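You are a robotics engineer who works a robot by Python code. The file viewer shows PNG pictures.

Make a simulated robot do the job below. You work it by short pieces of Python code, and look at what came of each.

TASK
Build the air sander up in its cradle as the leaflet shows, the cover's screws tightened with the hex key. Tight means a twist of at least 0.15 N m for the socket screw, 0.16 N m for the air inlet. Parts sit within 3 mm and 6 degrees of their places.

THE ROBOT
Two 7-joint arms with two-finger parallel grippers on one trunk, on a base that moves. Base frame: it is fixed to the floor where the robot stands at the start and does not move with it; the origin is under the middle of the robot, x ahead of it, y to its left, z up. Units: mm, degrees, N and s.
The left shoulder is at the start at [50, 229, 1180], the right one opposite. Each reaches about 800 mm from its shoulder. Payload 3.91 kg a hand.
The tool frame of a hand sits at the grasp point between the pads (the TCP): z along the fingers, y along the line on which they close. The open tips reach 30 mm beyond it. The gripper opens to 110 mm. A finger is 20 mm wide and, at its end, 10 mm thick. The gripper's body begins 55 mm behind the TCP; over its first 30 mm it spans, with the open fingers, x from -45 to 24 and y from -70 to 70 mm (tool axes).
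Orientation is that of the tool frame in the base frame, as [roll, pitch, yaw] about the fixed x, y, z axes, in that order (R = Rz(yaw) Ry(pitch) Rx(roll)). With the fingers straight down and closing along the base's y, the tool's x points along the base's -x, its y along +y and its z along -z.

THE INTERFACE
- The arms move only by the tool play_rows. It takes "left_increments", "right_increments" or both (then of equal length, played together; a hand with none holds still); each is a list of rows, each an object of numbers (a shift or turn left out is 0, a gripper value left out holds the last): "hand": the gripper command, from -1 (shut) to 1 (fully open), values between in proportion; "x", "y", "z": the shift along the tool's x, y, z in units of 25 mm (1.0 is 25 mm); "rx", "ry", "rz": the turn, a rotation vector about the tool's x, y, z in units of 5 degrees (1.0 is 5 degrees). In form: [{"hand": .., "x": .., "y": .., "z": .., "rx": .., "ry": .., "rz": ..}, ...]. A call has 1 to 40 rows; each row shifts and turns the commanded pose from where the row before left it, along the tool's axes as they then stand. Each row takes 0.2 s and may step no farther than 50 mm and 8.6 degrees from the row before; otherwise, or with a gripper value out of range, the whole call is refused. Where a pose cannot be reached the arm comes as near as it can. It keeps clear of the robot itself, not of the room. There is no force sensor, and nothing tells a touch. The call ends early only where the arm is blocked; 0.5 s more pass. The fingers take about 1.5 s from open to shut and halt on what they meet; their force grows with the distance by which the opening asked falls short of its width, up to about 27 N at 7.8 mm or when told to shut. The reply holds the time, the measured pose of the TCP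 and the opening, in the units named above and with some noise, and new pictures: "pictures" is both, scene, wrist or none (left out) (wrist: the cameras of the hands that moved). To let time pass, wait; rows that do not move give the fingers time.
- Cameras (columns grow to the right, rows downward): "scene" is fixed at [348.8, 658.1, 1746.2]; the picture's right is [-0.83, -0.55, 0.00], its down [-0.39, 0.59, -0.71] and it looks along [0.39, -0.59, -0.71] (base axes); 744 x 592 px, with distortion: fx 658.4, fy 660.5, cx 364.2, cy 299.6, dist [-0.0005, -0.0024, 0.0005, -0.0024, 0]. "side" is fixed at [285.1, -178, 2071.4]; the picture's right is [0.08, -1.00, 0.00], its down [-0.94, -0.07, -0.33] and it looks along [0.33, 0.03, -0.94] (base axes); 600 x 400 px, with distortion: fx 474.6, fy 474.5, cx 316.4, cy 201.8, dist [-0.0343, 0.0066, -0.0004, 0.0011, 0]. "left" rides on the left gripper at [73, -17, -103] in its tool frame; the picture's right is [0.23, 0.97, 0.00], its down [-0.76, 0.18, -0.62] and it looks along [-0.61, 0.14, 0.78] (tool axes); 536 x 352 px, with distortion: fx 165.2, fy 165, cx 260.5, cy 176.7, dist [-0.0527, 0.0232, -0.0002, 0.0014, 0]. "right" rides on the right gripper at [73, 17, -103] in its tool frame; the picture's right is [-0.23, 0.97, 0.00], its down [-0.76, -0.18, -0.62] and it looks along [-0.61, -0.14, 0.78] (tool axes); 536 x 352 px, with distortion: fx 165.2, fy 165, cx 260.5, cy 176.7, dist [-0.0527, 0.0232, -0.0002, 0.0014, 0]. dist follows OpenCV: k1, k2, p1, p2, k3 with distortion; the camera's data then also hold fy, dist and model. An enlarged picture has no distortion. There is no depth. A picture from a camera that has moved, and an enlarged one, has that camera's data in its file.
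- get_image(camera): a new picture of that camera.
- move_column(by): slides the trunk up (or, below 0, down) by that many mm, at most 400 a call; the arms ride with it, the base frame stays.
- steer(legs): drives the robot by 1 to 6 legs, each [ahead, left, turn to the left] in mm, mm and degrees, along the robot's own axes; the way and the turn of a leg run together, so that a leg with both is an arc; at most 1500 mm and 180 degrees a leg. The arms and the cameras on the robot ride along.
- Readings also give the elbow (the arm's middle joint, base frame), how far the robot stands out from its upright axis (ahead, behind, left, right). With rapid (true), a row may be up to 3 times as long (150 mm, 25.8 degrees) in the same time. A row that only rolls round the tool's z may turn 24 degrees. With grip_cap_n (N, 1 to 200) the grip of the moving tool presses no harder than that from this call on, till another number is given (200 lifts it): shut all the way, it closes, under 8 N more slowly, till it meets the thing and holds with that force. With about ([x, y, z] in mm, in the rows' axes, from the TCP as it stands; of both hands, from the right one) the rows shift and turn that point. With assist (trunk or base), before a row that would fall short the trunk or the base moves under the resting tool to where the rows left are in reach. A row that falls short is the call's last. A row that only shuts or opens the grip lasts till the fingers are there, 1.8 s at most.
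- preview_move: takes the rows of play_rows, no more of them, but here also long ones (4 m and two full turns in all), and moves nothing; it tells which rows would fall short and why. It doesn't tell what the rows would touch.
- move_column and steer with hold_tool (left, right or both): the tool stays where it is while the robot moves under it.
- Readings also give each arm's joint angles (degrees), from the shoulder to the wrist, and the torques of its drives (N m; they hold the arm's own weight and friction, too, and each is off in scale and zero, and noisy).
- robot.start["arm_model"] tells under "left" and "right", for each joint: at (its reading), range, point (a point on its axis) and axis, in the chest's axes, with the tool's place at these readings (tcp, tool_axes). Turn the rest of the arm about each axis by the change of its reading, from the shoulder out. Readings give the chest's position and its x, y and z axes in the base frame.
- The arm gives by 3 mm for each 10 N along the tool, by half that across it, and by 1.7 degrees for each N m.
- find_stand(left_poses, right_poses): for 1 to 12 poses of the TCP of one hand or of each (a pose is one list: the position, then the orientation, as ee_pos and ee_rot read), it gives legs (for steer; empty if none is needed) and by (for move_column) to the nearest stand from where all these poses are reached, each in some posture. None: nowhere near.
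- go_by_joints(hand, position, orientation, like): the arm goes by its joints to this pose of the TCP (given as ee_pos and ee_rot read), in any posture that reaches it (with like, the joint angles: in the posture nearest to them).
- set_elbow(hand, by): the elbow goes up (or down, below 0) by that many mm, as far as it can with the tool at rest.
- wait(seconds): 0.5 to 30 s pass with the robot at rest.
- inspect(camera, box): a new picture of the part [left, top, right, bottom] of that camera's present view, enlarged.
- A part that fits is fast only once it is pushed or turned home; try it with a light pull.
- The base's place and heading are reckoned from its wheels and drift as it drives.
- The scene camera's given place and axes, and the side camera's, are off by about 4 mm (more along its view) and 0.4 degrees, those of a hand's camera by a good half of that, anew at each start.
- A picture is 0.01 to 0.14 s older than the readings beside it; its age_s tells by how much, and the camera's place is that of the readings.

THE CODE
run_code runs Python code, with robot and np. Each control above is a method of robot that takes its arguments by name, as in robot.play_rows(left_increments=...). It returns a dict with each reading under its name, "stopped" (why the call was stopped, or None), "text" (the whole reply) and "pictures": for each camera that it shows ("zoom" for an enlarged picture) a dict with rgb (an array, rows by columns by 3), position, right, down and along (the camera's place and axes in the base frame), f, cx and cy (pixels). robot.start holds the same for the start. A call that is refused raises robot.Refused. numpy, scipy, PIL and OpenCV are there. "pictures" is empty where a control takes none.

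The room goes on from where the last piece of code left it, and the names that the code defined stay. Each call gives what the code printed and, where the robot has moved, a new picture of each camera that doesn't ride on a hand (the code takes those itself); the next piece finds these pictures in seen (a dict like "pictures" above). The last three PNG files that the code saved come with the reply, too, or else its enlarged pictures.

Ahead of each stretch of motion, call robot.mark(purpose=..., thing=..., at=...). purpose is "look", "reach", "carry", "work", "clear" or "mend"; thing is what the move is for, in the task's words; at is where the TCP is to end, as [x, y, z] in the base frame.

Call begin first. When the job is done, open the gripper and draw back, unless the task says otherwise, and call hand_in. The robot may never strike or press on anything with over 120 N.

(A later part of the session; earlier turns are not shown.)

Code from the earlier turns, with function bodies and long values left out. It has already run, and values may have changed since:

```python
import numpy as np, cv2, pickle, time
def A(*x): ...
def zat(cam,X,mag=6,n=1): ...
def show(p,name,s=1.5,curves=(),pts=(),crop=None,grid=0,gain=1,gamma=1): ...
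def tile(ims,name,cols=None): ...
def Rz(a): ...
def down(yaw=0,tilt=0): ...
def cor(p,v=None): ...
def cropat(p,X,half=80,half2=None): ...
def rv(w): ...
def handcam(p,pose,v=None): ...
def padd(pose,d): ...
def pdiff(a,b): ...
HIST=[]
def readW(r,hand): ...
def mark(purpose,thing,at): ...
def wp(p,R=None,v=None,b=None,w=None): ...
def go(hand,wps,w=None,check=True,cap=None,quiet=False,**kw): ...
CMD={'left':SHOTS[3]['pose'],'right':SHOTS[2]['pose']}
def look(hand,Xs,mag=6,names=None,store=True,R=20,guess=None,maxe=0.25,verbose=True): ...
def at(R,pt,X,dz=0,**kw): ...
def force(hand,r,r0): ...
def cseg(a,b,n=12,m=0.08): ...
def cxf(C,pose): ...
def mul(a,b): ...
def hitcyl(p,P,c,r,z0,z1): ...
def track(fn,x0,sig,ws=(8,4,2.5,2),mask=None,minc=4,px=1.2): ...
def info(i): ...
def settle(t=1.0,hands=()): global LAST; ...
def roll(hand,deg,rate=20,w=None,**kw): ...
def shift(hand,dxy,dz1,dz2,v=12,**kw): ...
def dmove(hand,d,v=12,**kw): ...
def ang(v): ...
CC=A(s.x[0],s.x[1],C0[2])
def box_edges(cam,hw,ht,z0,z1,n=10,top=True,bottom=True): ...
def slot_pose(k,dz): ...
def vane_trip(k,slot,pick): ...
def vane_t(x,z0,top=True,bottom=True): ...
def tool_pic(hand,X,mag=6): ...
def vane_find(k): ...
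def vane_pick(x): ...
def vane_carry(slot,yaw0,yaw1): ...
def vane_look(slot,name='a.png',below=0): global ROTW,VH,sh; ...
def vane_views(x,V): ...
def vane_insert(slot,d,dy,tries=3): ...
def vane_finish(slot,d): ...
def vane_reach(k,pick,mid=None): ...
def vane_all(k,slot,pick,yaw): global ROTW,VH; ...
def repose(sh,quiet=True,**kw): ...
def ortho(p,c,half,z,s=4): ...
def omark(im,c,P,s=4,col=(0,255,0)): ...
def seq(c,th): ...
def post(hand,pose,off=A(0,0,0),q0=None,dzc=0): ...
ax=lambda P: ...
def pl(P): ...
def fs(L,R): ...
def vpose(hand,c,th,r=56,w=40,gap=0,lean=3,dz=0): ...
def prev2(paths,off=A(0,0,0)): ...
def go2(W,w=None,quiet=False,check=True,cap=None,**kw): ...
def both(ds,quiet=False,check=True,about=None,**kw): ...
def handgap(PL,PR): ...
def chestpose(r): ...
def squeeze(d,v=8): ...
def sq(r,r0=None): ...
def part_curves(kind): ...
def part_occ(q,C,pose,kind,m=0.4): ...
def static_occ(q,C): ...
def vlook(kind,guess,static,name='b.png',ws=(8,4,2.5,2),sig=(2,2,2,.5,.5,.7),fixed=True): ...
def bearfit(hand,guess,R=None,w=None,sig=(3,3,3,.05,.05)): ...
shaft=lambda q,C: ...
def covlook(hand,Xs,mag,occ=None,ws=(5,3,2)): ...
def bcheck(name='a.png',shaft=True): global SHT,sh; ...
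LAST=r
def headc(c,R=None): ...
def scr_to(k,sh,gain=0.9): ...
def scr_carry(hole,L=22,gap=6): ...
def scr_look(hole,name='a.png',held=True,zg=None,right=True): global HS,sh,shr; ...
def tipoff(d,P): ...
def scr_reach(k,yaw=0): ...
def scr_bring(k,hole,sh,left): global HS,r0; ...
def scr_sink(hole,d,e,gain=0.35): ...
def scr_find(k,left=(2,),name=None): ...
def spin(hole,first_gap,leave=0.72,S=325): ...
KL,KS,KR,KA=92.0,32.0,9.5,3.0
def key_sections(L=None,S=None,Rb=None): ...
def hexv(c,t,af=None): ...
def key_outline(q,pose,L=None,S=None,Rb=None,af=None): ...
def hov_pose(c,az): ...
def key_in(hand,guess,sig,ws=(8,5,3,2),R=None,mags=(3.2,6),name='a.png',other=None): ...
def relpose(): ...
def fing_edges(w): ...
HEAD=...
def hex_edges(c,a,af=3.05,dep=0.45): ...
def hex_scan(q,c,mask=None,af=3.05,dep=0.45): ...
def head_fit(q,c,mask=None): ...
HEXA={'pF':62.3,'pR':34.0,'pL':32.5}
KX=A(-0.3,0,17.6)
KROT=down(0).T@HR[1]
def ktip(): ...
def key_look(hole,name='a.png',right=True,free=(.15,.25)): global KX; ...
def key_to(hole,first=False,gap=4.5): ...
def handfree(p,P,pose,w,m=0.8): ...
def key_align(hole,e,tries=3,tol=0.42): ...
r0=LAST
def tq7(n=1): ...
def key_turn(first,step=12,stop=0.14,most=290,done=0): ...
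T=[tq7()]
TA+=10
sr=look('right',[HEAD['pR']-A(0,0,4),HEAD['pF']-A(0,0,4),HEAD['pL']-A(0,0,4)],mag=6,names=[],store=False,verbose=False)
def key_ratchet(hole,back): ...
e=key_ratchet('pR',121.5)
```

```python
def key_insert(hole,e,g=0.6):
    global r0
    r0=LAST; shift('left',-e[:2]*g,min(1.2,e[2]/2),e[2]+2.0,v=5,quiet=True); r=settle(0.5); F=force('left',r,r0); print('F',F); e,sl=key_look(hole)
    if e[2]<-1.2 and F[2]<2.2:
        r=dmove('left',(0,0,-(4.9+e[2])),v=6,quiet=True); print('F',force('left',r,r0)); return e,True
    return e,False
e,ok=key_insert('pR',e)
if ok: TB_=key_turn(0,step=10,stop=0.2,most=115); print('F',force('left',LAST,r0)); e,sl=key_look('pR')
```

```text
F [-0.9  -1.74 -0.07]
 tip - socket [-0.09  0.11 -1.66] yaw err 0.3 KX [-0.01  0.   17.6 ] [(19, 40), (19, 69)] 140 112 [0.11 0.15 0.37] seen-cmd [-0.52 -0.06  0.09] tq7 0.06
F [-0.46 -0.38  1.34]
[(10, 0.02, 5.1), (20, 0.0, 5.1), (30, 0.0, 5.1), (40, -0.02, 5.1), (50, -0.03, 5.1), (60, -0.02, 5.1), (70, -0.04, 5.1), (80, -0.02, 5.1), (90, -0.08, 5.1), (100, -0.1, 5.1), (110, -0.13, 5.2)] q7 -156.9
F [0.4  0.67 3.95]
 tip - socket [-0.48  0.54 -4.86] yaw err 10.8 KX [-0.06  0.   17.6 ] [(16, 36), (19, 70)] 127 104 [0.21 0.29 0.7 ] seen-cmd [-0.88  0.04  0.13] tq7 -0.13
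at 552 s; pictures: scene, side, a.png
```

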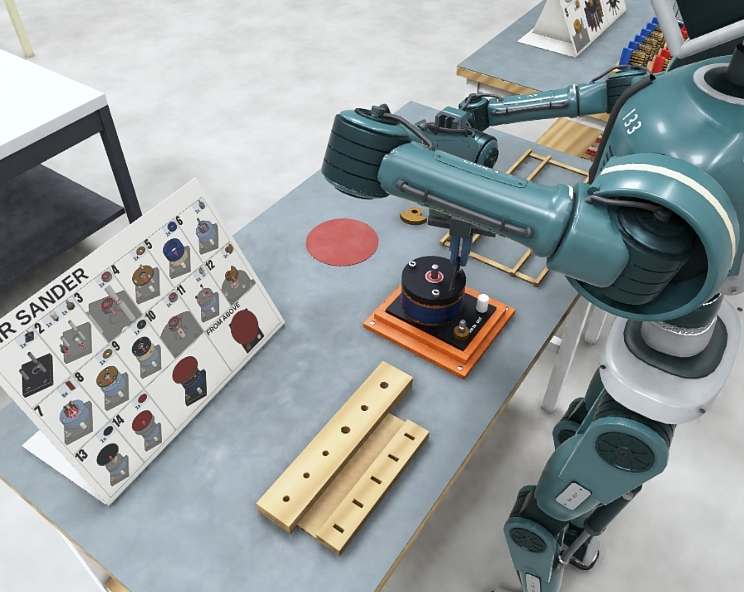

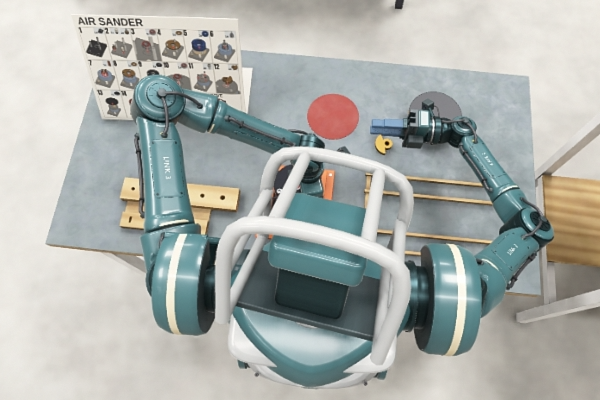

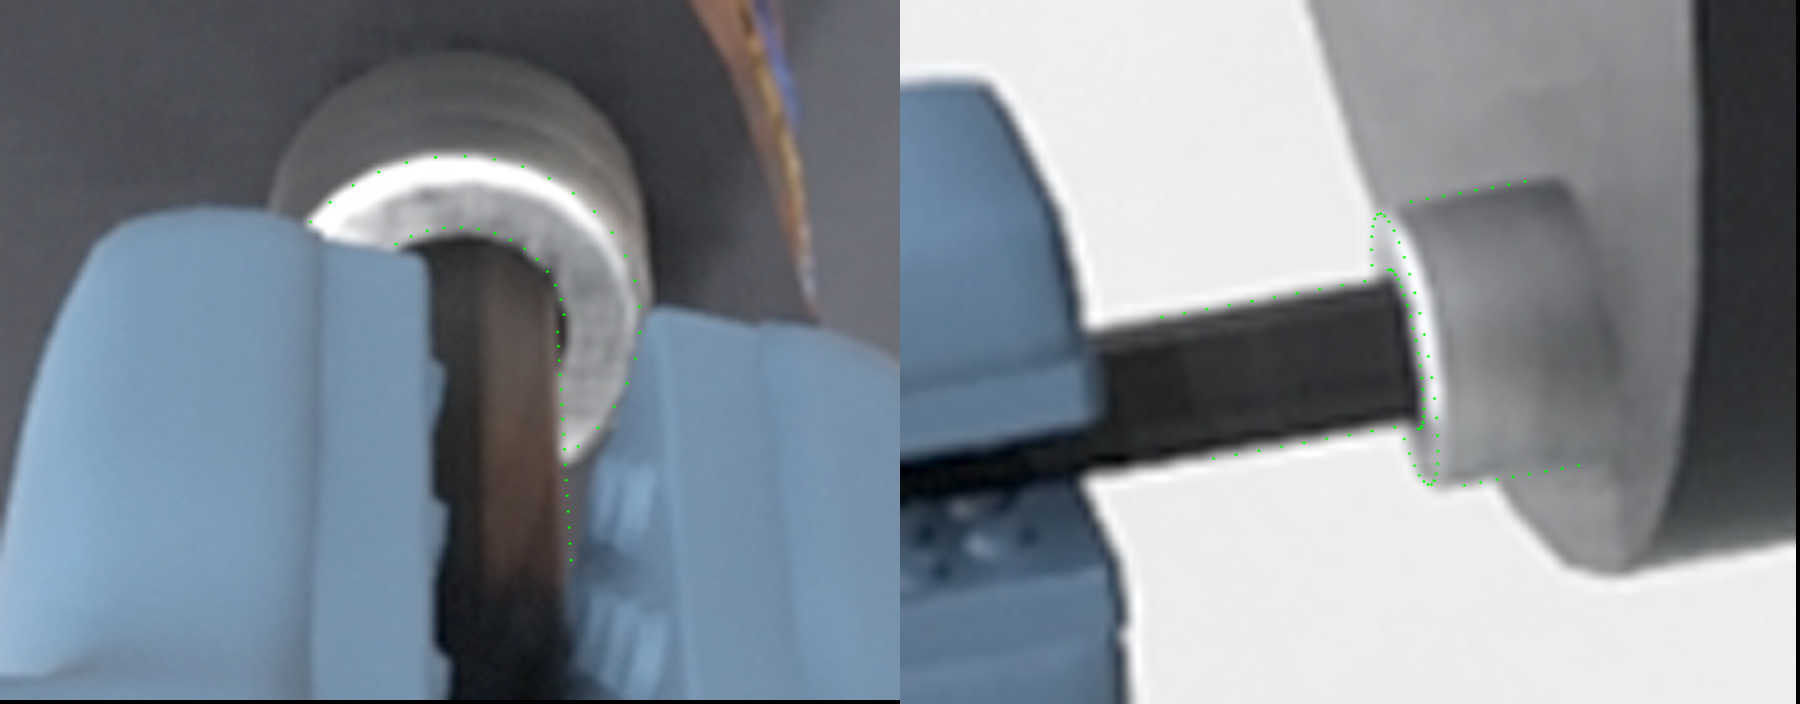

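```python
r=roll('left',13,rate=5,quiet=True); T=[tq7()]; TB_+=13
r=settle(0.5); T.append(tq7()); print(T,LAST['left_joint angles'],LAST['left_width'],pdiff(readW(LAST,'left'),CMD['left']))
```

```text
[-0.16, -0.17] [102.0, 18.0, -117.7, 117.4, 89.6, -63.6, -170.3] 5.2 [-1.31  0.81  0.05  0.14  0.2   0.21]
at 554 s; pictures: scene, side
```

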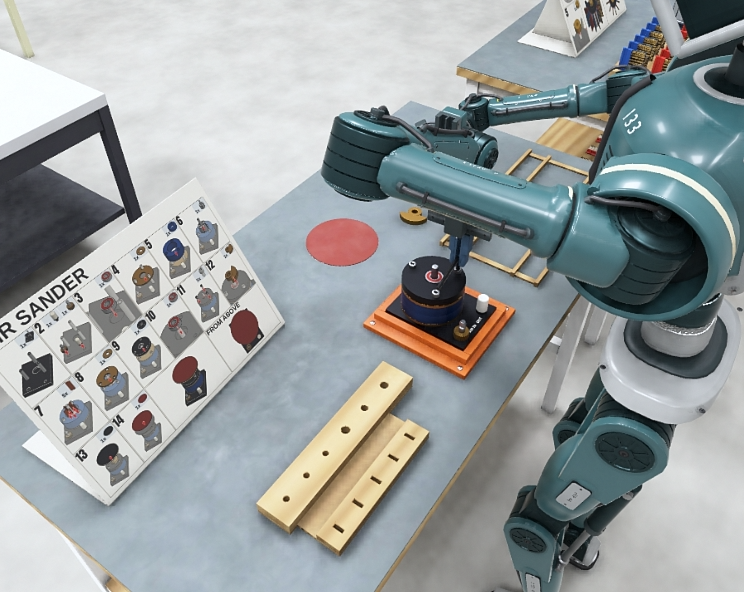

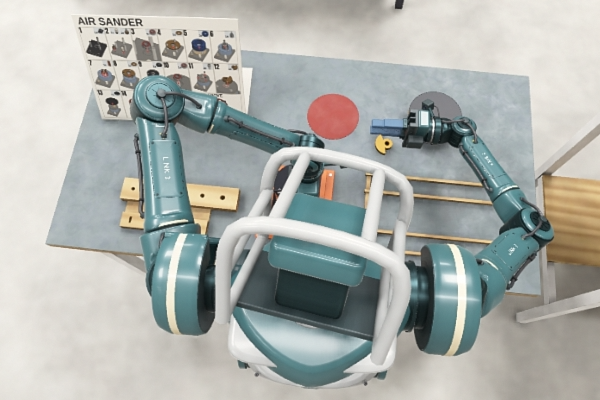

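```python
roll('left',-2.5,rate=3,quiet=True); print('unloaded',tq7())
HEAD['pR'][2]-=0.2; HEXA['pR']=ang(CMD['left'][1][:,0])-180+60
e=key_ratchet('pR',60)
if np.linalg.norm(e[:2])>1.1: e=key_align('pR',e,tries=1)
e,ok=key_insert('pR',e)
if ok: TC_=key_turn(0,step=8,stop=0.30,most=58); print('F',force('left',LAST,r0)); e,sl=key_look('pR')
```

```text
unloaded 0.09
 tip - socket [-0.9  -0.05  3.21] yaw err -0.1 KX [-0.13  0.   17.34] [(30, 47), (27, 96)] 176 136 [0.12 0.07 0.24] seen-cmd [-1.27 -0.22  0.55] tq7 0.03
F [0.42 1.48 6.47]
 tip - socket [ 0.39 -0.38 -0.38] yaw err -0.0 KX [-0.05  0.   17.34] [(20, 26), (19, 68)] 129 110 [0.2  0.09 0.43] seen-cmd [-0.8  -0.68  2.17] tq7 0.09
at 559 s; pictures: scene, side, a.png
```

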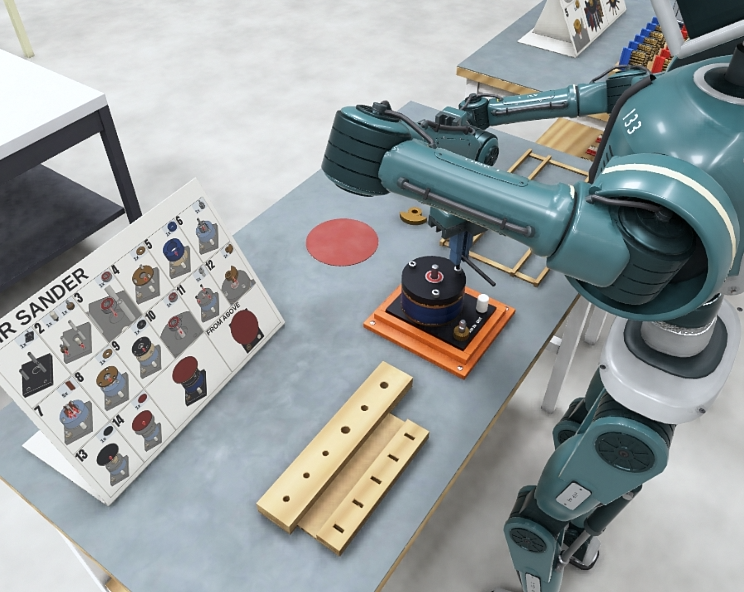

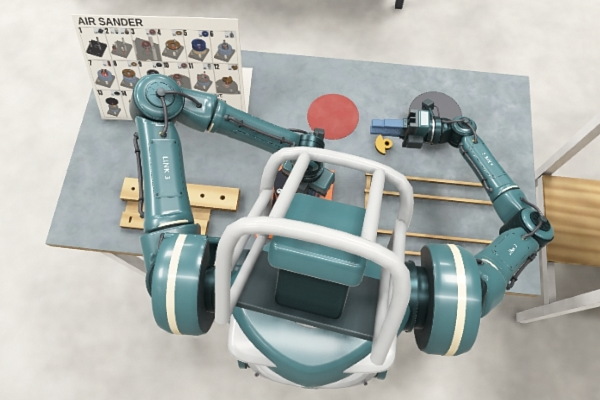

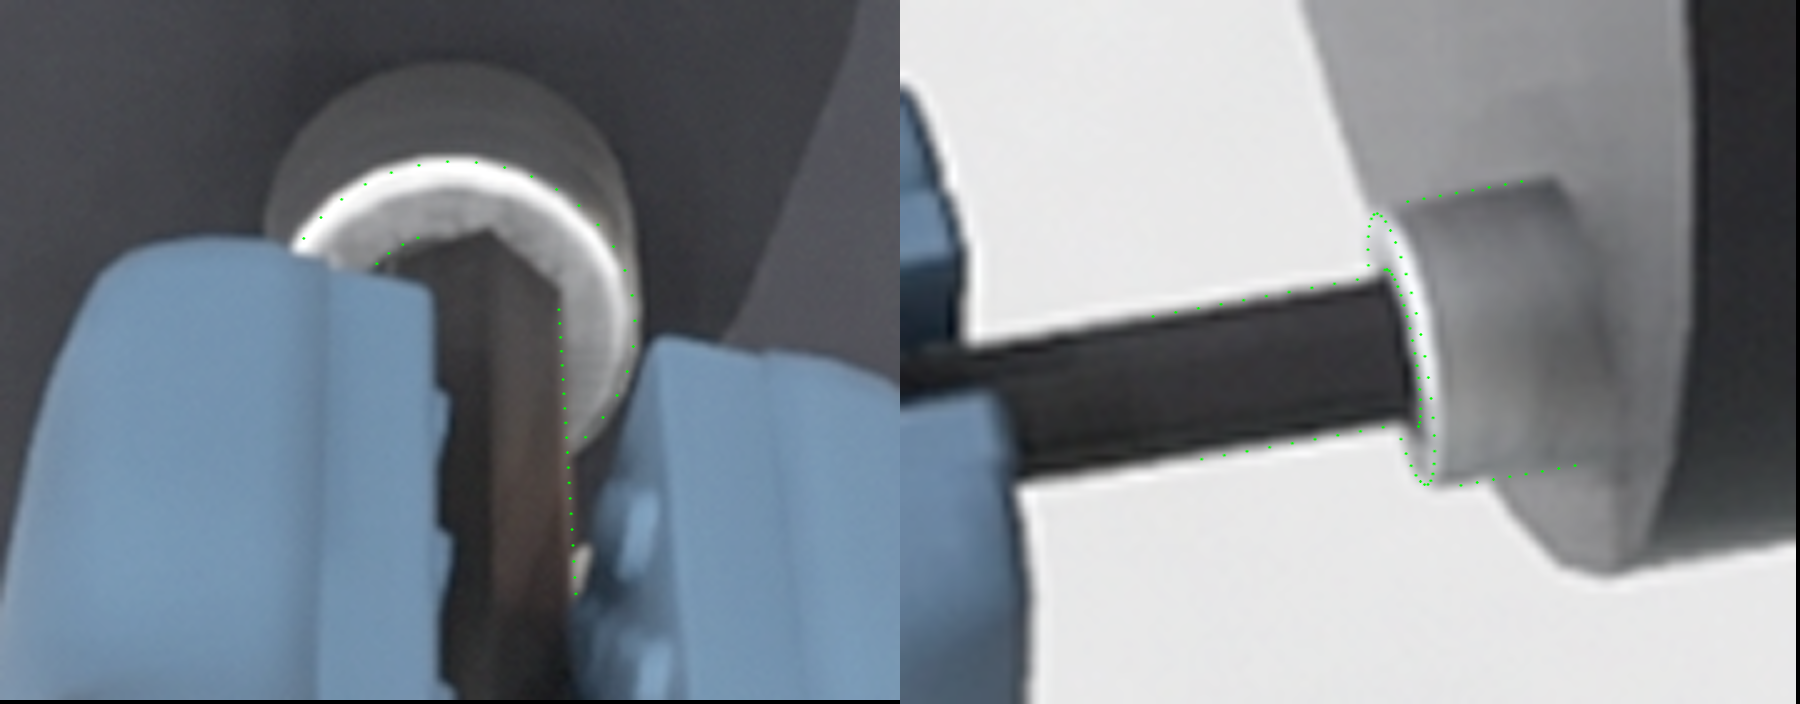

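```python
def key_nudge(hole,e,up=0.8):
    u=-e[:2]/np.linalg.norm(e[:2]); p,R=CMD['left']
    go('left',[wp(p+A(0,0,up),R,b=0.3),wp(p+np.r_[u*(np.linalg.norm(e[:2])+0.5),up],R)],v=3,quiet=True); r=settle(0.5); F=force('left',r,r0); print('F',F)
    return key_look(hole)[0],F
e,F=key_nudge('pR',e)
```

```text
F [ 1.65 -1.88  3.7 ]
 tip - socket [-0.1   0.21 -0.66] yaw err -0.1 KX [-0.04  0.   17.34] [(20, 39), (19, 69)] 138 109 [0.2  0.07 0.44] seen-cmd [-0.47 -0.55  1.09] tq7 0.07
at 560 s; pictures: scene, side, a.png
```

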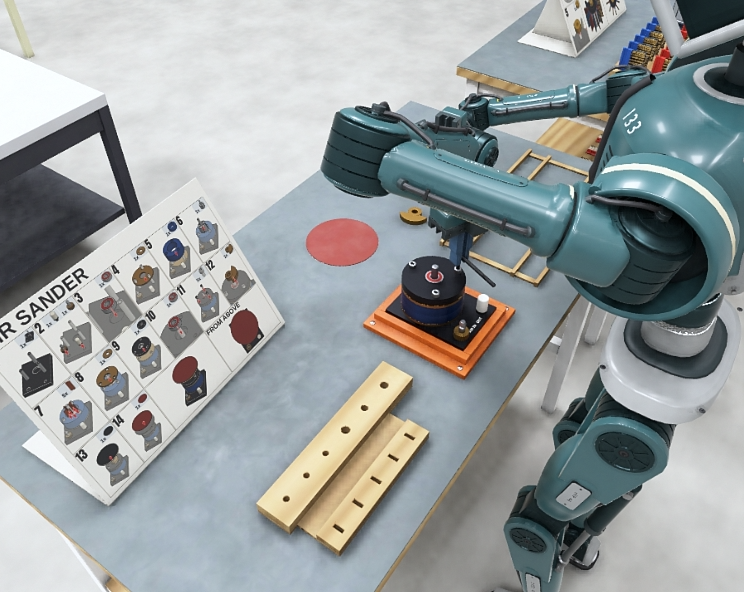

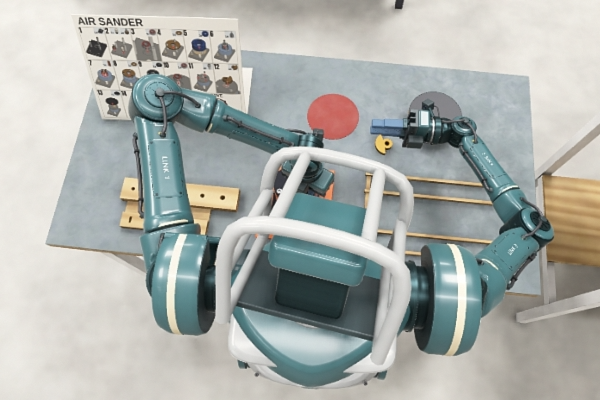

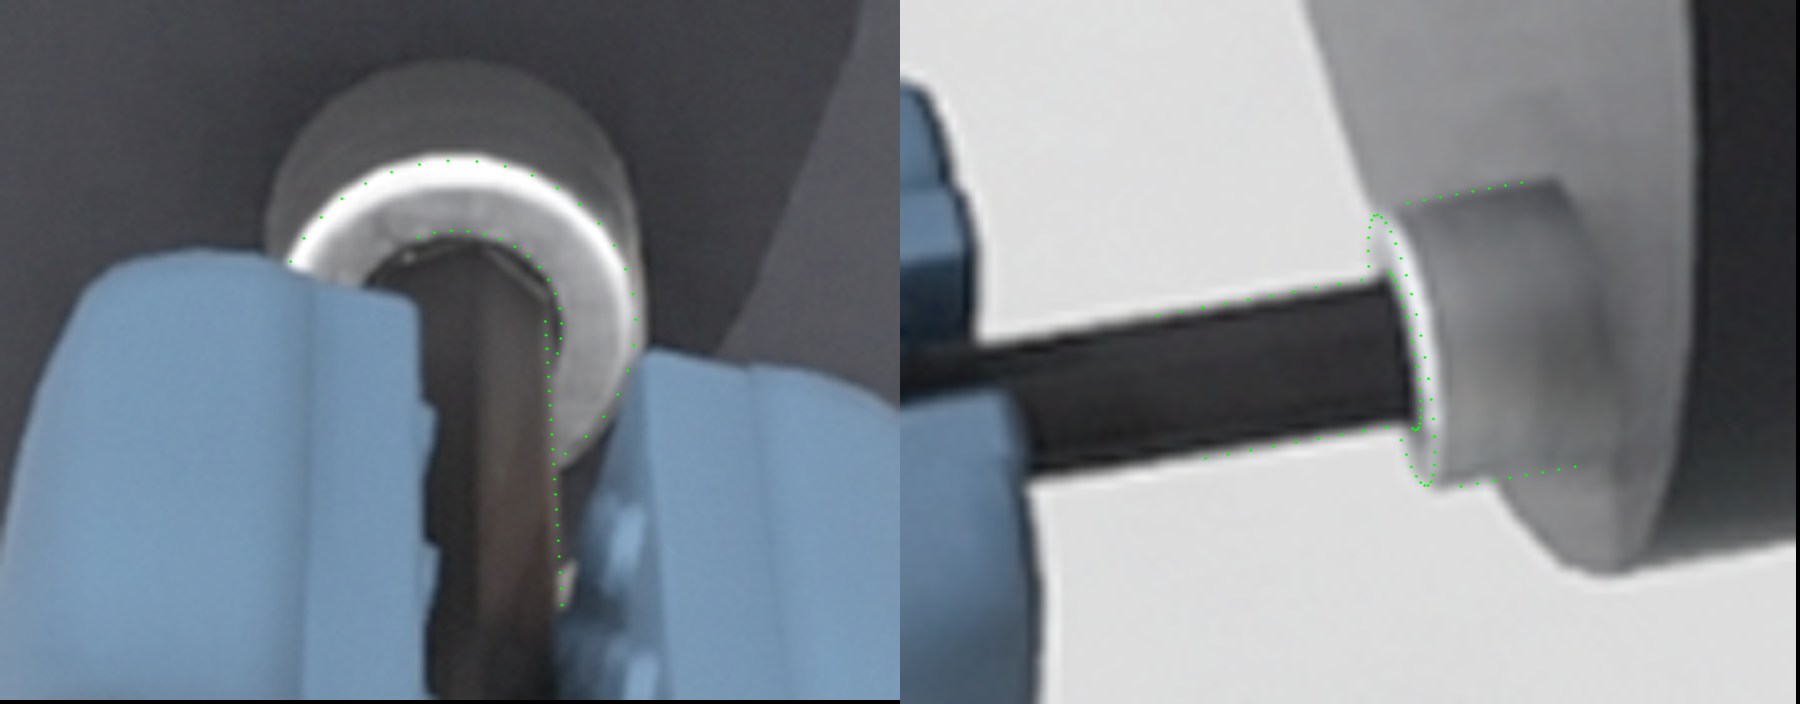

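```python
p,R=CMD['left']
r=go('left',[wp(p+A(0.25,-0.3,0),Rz(3)@R)],v=3,wmax=5,quiet=True); r=settle(0.5); F=force('left',r,r0); print('F',F); e,sl=key_look('pR')
```

```text
F [0.34 0.24 0.55]
 tip - socket [-0.14  0.12 -2.77] yaw err 3.1 KX [-0.04  0.   17.34] [(18, 38), (21, 68)] 133 109 [0.19 0.07 0.43] seen-cmd [-0.81 -0.58 -1.02] tq7 0.06
at 562 s; pictures: scene, side, a.png
```

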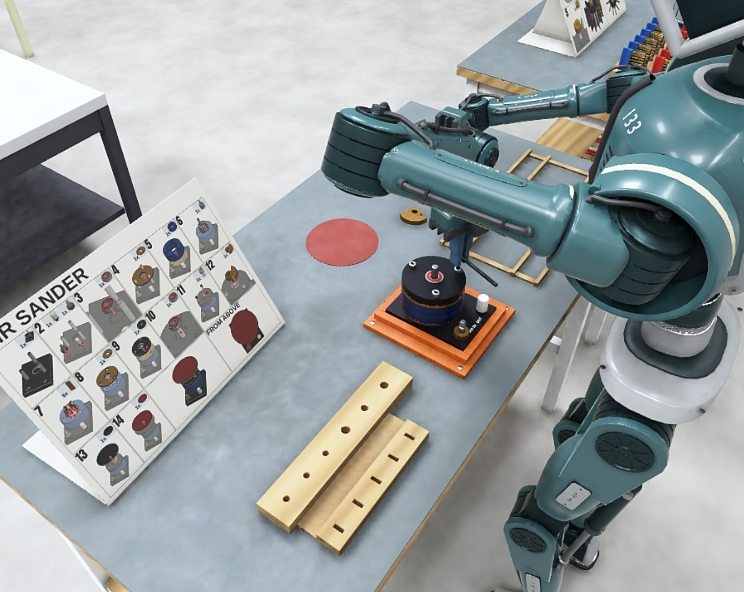

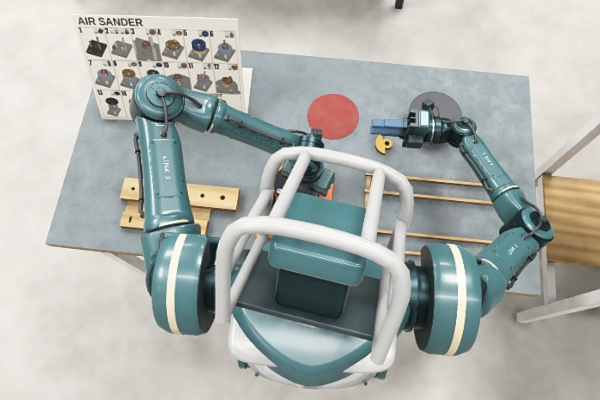

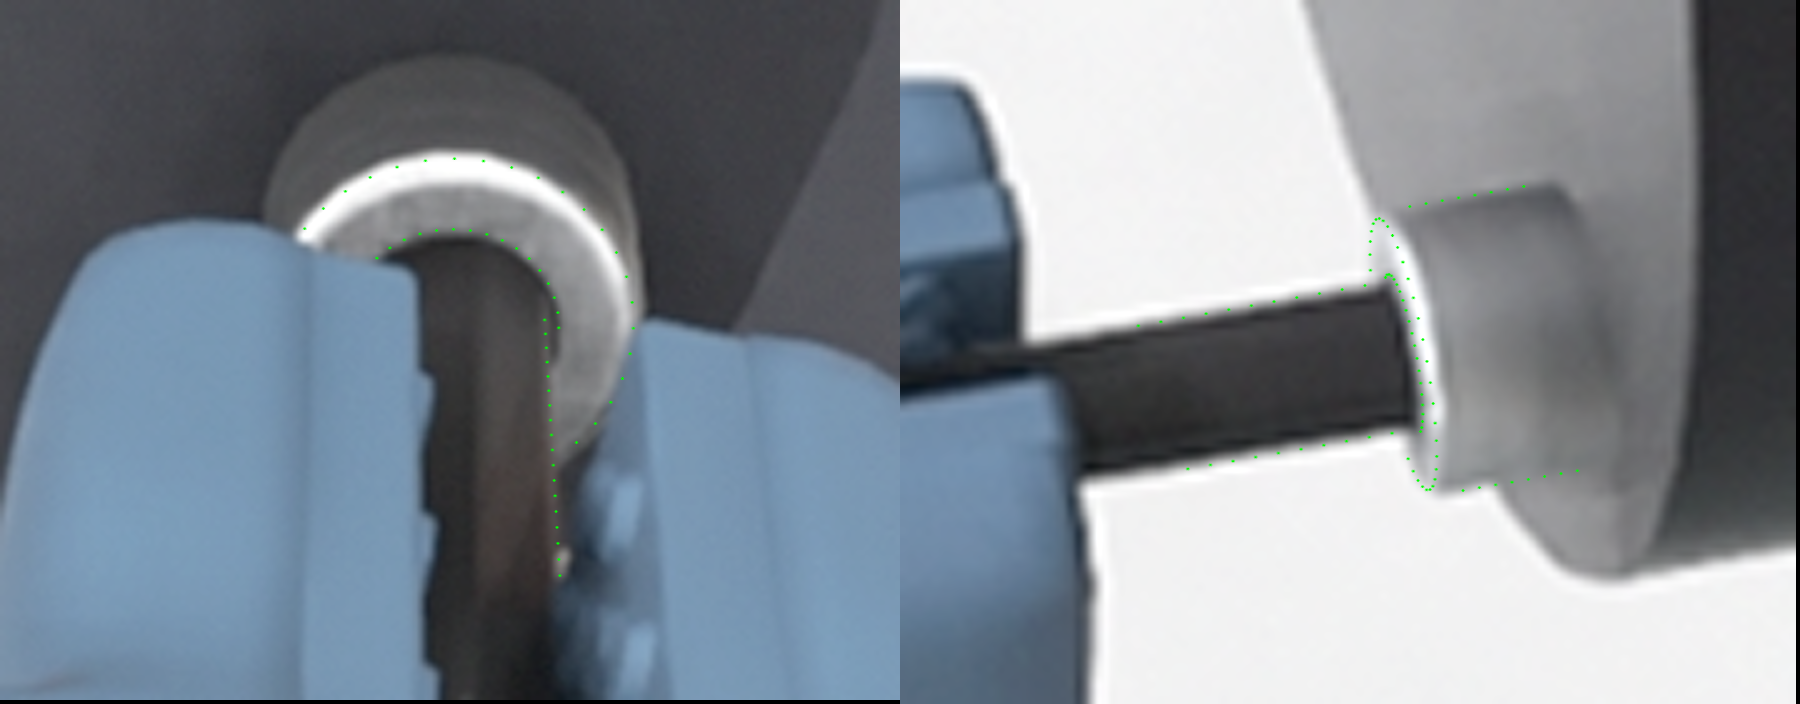

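```python
r=dmove('left',(0,0,-2.2),v=6,quiet=True); print('F',force('left',r,r0))
TC_=key_turn(14,step=8,stop=0.30,most=62); print('F',force('left',LAST,r0)); e,sl=key_look('pR')
```

```text
F [ 1.04 -0.96  2.35]
[(14, -0.17, 5.2), (22, -0.18, 5.2), (30, -0.21, 5.2), (38, -0.22, 5.3), (46, -0.16, 5.3), (54, -0.25, 5.8)] q7 -158.5
F [-1.79 -0.69  3.36]
 tip - socket [-0.35  0.71 -4.08] yaw err 9.4 KX [-0.05  0.   17.34] [(17, 38), (19, 70)] 128 112 [0.2  0.28 0.69] seen-cmd [-0.85 -0.1  -0.13] tq7 -0.25
at 567 s; pictures: scene, side, a.png
```

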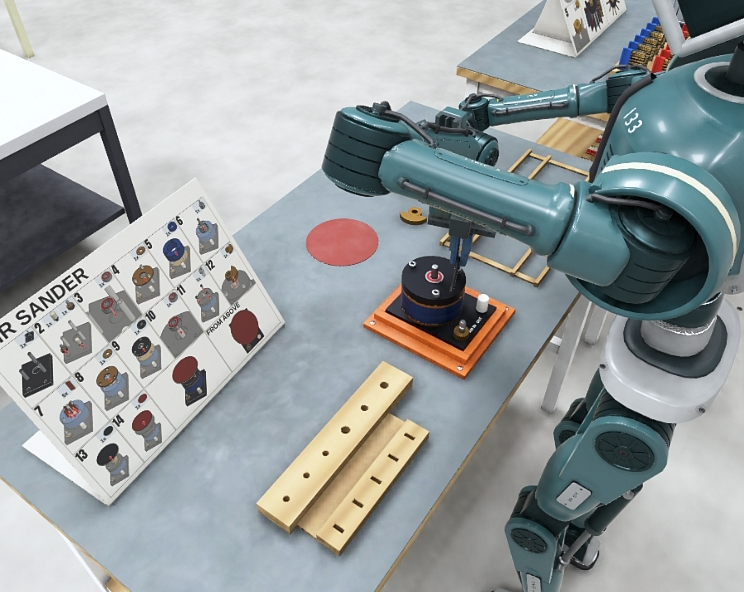

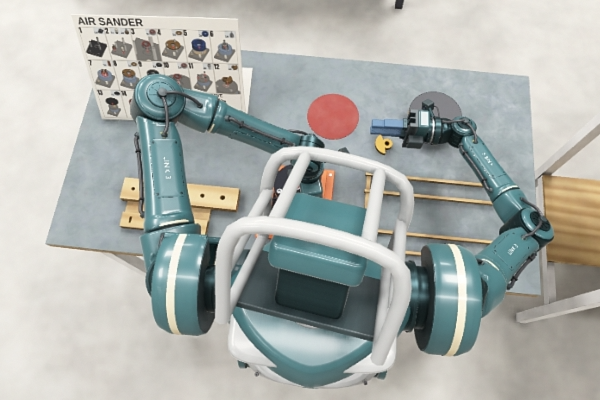

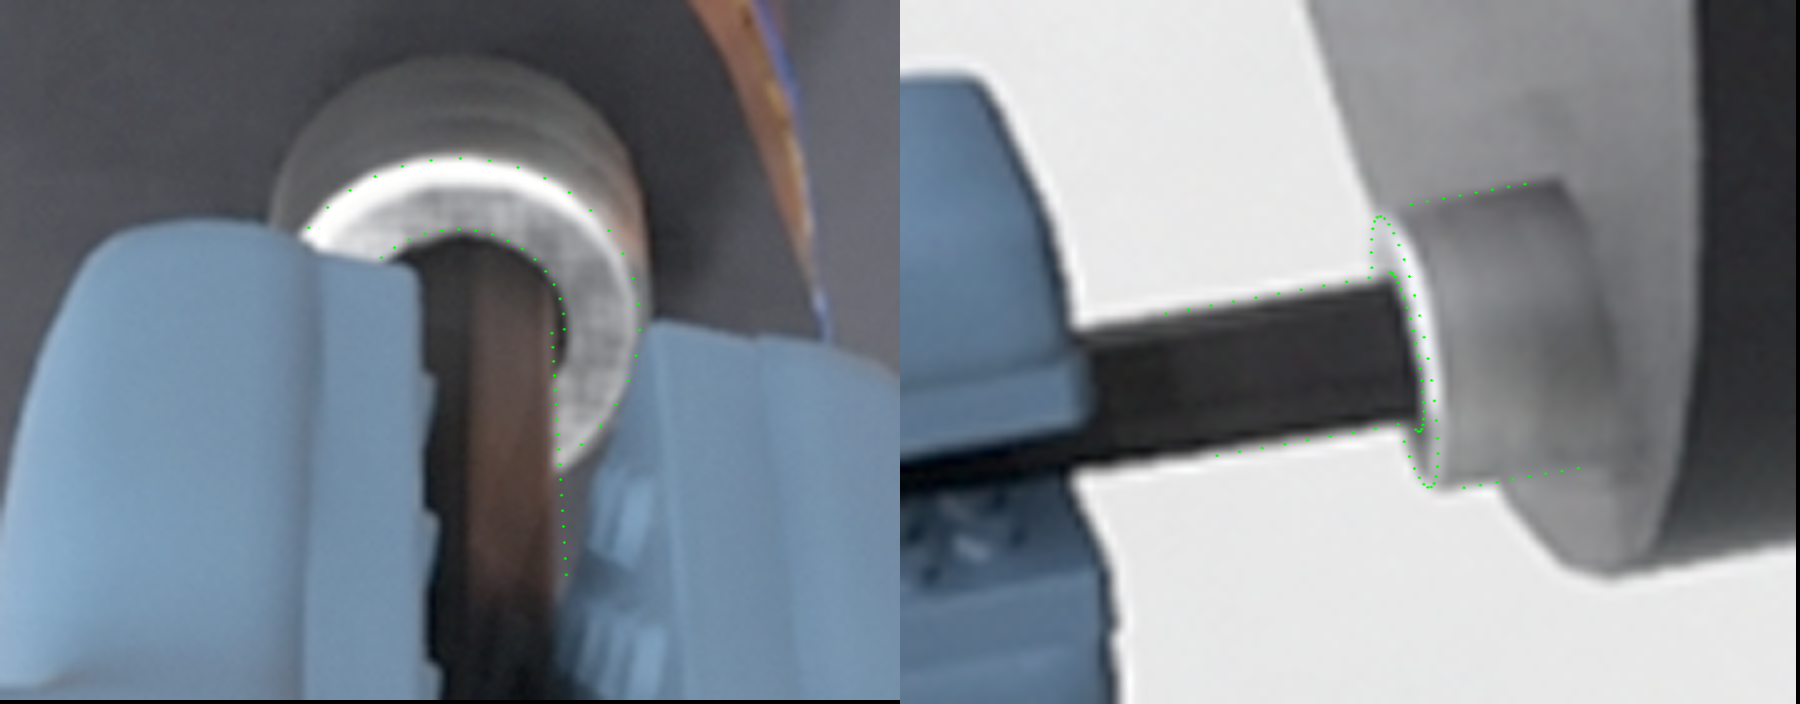

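```python
def key_next(hole,q7want,unload):
    roll('left',-unload,rate=4,quiet=True); print('unloaded',tq7(),LAST['left_width'])
    mark('clear','socket screw',CMD['left'][0]+A(0,0,30))
    p,R=CMD['left']; go('left',[wp(p+A(0,0,7),R,v=15,b=2),wp(A(p[0],p[1],1040),R)],v=70,acc=150,quiet=True)
    Hc=HEAD[hole]; Rs=rv([-0.25,0,0])@down(HEXA[hole]+0.3); mark('carry','hex key',Hc-Rs@ktip())
    roll('left',-(q7want-LAST['left_joint angles'][6]-55),rate=22,quiet=True)
    go('left',[at(Rs,ktip(),Hc,30,b=12),at(Rs,ktip(),Hc,12,v=45,b=3),at(Rs,ktip(),Hc,3.5,v=14)],v=110,acc=170,quiet=True); settle(0.6,['left'])
    return key_look(hole)[0]
e=key_next('pF',142,7)
```

```text
unloaded 0.1 5.6
 left t=576.1 cmd [ 764.18  -95.6  1017.79] read-cmd [-0.33 -1.25  1.01  0.25  0.22 -0.09] w=5.6 q=[110, 19, -128, 107, 102, -56, 140] tq=[12.71, 0.36, 4.22, -0.9, 0.06, 0.02, 0.07]
 tip - socket [-0.75 -0.62  4.75] yaw err 0.3 KX [ 0.16  0.   17.47] [(30, 44), (46, 96)] 190 127 [0.06 0.14 0.26] seen-cmd [-0.43 -0.63  1.38] tq7 0.07
at 576 s; pictures: scene, side, a.png
```

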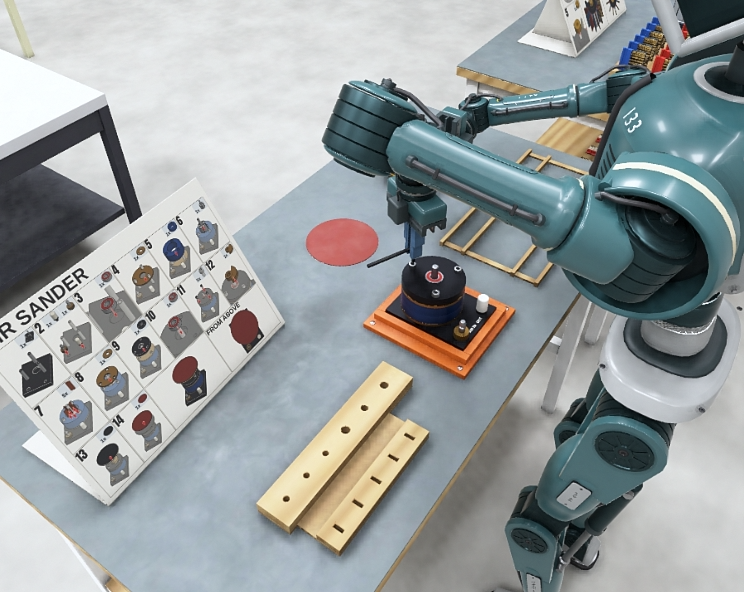

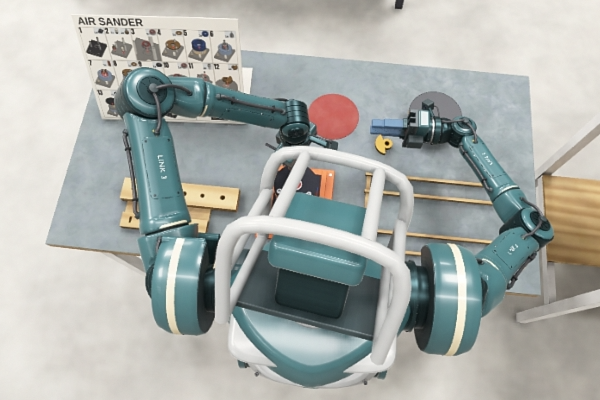

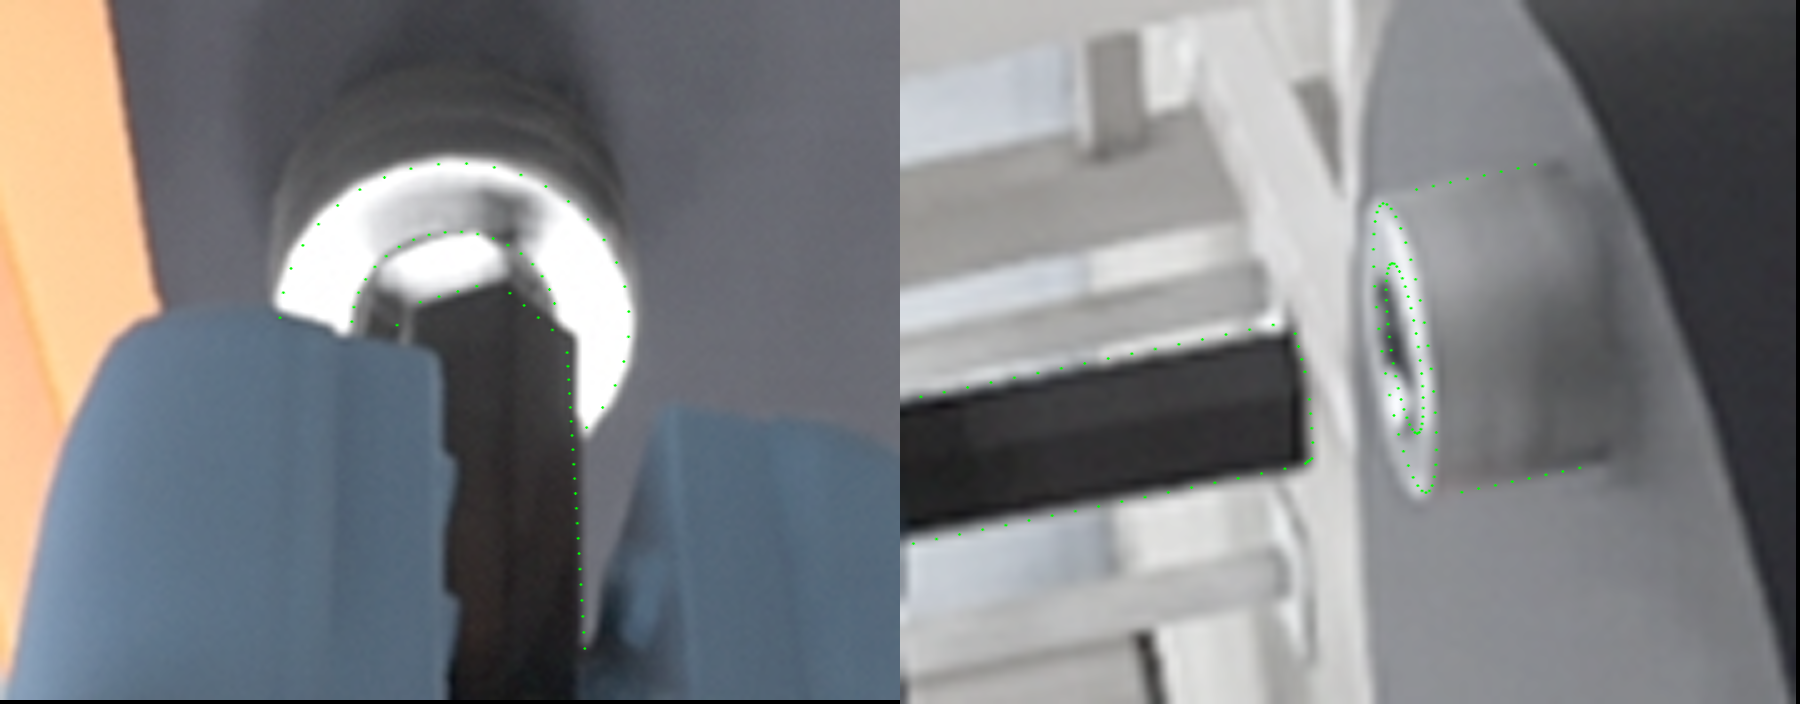

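```python
def key_check(name='a.png'):
    PL=readW(LAST,'left'); Kw=mul(PL,(KX,KROT)); w=LAST['left_width']; mid=Kw[0]+Kw[1]@A(40,8,0)
    sr=look('right',[mid],mag=4,names=[],store=False,verbose=False); qs=[cor(zat('scene',mid,6,n=3)),sr['q'][0]]; Os=[]
    for q in qs:
        o=key_outline(q,Kw); C=cxf(o,Kw); Os.append(o[handfree(q,C,PL,w,1)&(handfree(q,C,sr['pose'],LAST['right_width'],1) if q['cam']=='right' else True)])
    def fn(x):
        K=padd(Kw,np.r_[x[:3],Kw[1]@x[3:6]]); return [(qs[0],cxf(Os[0],K)),(qs[1],cxf(Os[1],(K[0]+x[6:9],K[1])))]
    x,i=track(fn,np.zeros(9),[1,1,1,1,3,2,1,1,1],(10,6,3,2)); print('shift',x[:3],'turn about handle, short arm, normal',x[3:6],info(i))
    tile([show(q,None,1.3 if q['cam']=='scene' else 1.7,curves=[C[:,:3]] if len(C) else [],gamma=.8) for q,C in fn(x)],name); return x
x=key_check()
```

```text
shift [-0.    0.45  0.39] turn about handle, short arm, normal [ 1.26 -1.45  0.87] {'n': 234, 'good': 227, 'med': 0.13, 'sd': array([0.31, 0.47, 0.49, 0.42, 0.15, 0.11, 0.41, 0.78, 0.53])}
at 576 s; pictures: a.png
```

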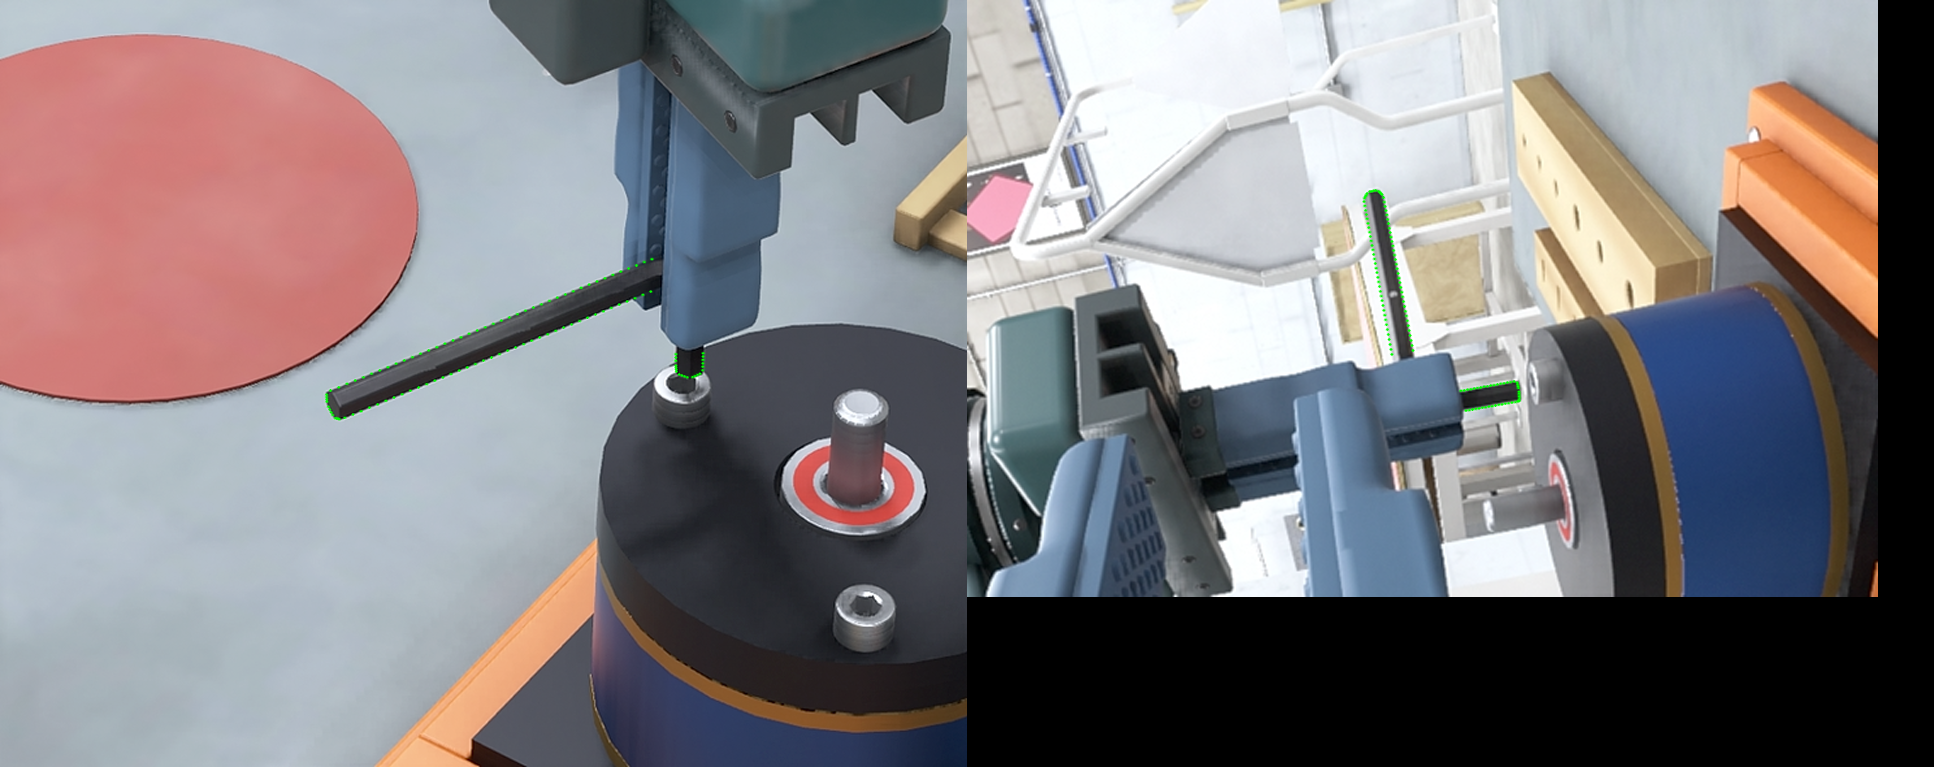

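```python
KROT0=KROT.copy(); KROT=KROT0@rv([0.9,-1.45,0.85])
def ktip(): return KX+KROT@A(0,KS,0)
KX=A(0.1,0.1,49.45)-KROT@A(0,KS,0)
def key_look(hole,name='a.png',right=True,free=(.15,.15,.25),scene=False):
    global KX
    Hc=HEAD[hole]; w=LAST['left_width']
    sl=look('left',[Hc,A(CC[0],CC[1],956)],mag=[6,2.4],names=[],store=False,verbose=False); PL=sl['pose']
    sr=look('right',[Hc+A(0,0,3)],mag=6,names=[],store=False,verbose=False); PR=sr['pose']
    keyw=lambda P,dk: mul(P,(KX+np.array(dk),KROT))
    def kocc(q,C,P): t=P[0]+P[1]@ktip(); return hitcyl(q,C,t,3.7,t[2],t[2]+32)
    def headcurves(q):
        d=Hc-q['position']; n=np.cross(d,A(0,0,1)); n/=np.linalg.norm(n)
        return np.vstack([headc(Hc)]+[cseg(Hc+s*6.5*n-A(0,0,1),Hc+s*6.5*n-A(0,0,7),8) for s in(-1,1)])
    ql=handcam(sl['ps'][0],PL); C=headc(Hc); k=handfree(ql,C,PL,w,0)&~kocc(ql,C,PL)
    x,i=track(lambda x:[(handcam(sl['ps'][0],(PL[0]+np.r_[x,0],PL[1])),C[k])],np.zeros(2),[1.5,1.5],(10,6,3)); PL=(PL[0]+np.r_[x,0],PL[1])
    views=[('l',sl['ps'][0])]+([('r',sr['ps'][0])] if right else [])+([('s',cor(zat('scene',Hc,6,n=3)))] if scene else [])
    def cam(s,p,x):
        if s=='l': return handcam(p,(PL[0]+x[:3],PL[1]))
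        if s=='r': return handcam(p,(PR[0]+x[3:6],PR[1]))
        q=dict(p); q['position']=p['position']+x[9:12]; return q
    items=[]
    for s,p in views:
        q=cam(s,p,np.zeros(12)); Kw=keyw(PL,(0,0,0)); o=key_outline(q,Kw); o=o[o[:,1]>11]; Cw=cxf(o,Kw); Hh=headc(Hc) if s=='l' else headcurves(q)
        ok=lambda C:handfree(q,C,PL,w,0 if s=='l' else .7)&(True if s=='l' else handfree(q,C,PR,LAST['right_width'],1)&~hitcyl(q,C,CC,6.8,950,983))
        items.append((s,p,o[ok(Cw)&(Cw[:,2]>Hc[2]+.3)],Hh[ok(Hh)&~kocc(q,Hh,PL)]))
    def fn(x):
        Kw=keyw((PL[0]+x[:3],PL[1]),x[6:9]); return [(cam(s,p,x),np.vstack([cxf(o,Kw),Hh])) for s,p,o,Hh in items]
    x,i=track(fn,np.zeros(12),[1,1,.8,1,1,1,*free,.4,.4,.4],(6,4,2.5,2)); F=fn(x)
    P=(PL[0]+x[:3],PL[1]); KX=KX+x[6:9]; t=P[0]+P[1]@ktip(); yaw=ang(P[1]@KROT[:,0])
    print(' tip - socket',t-Hc,'yaw err %.1f'%((yaw-HEXA[hole]+30)%60-30),'tip in tool',ktip(),[(len(o),len(Hh)) for s,p,o,Hh in items],i['n'],i['good'],i['sd'][:3],'seen-cmd',pdiff(P,CMD['left'])[:3],'tq7',LAST['left_joint torques'][6])
    if name: tile([show(q,None,4 if j==0 else 7,crop=cropat(q,Hc+A(0,0,2),*((75,70) if j==0 else (43,40))),curves=[C[:,:3]] if len(C) else [],gamma=.7) for j,(q,C) in enumerate(F)],name)
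    return t-Hc,sl
e,sl=key_look('pF',free=(.5,.5,.4),scene=True)
p,R=CMD['left']; r=go('left',[wp(p+A(-e[0]*.7,-e[1]*.7,-(e[2]-2.0)),Rz(-1.6)@R)],v=6,wmax=5,quiet=True); settle(0.5)
e,sl=key_look('pF',scene=True)
```

```text
tip - socket [-1.18 -0.57  4.78] yaw err 1.8 tip in tool [ 0.44  0.34 49.44] [(30, 43), (46, 96), (22, 77)] 269 226 [0.06 0.16 0.35] seen-cmd [-0.43 -0.49  1.37] tq7 0.07
 tip - socket [-0.22  0.42 -0.04] yaw err 0.3 tip in tool [ 0.44  0.34 49.46] [(31, 39), (46, 74), (21, 70)] 252 213 [0.06 0.12 0.23] seen-cmd [-0.38  0.13 -0.64] tq7 0.08
at 578 s; pictures: scene, side, a.png
```

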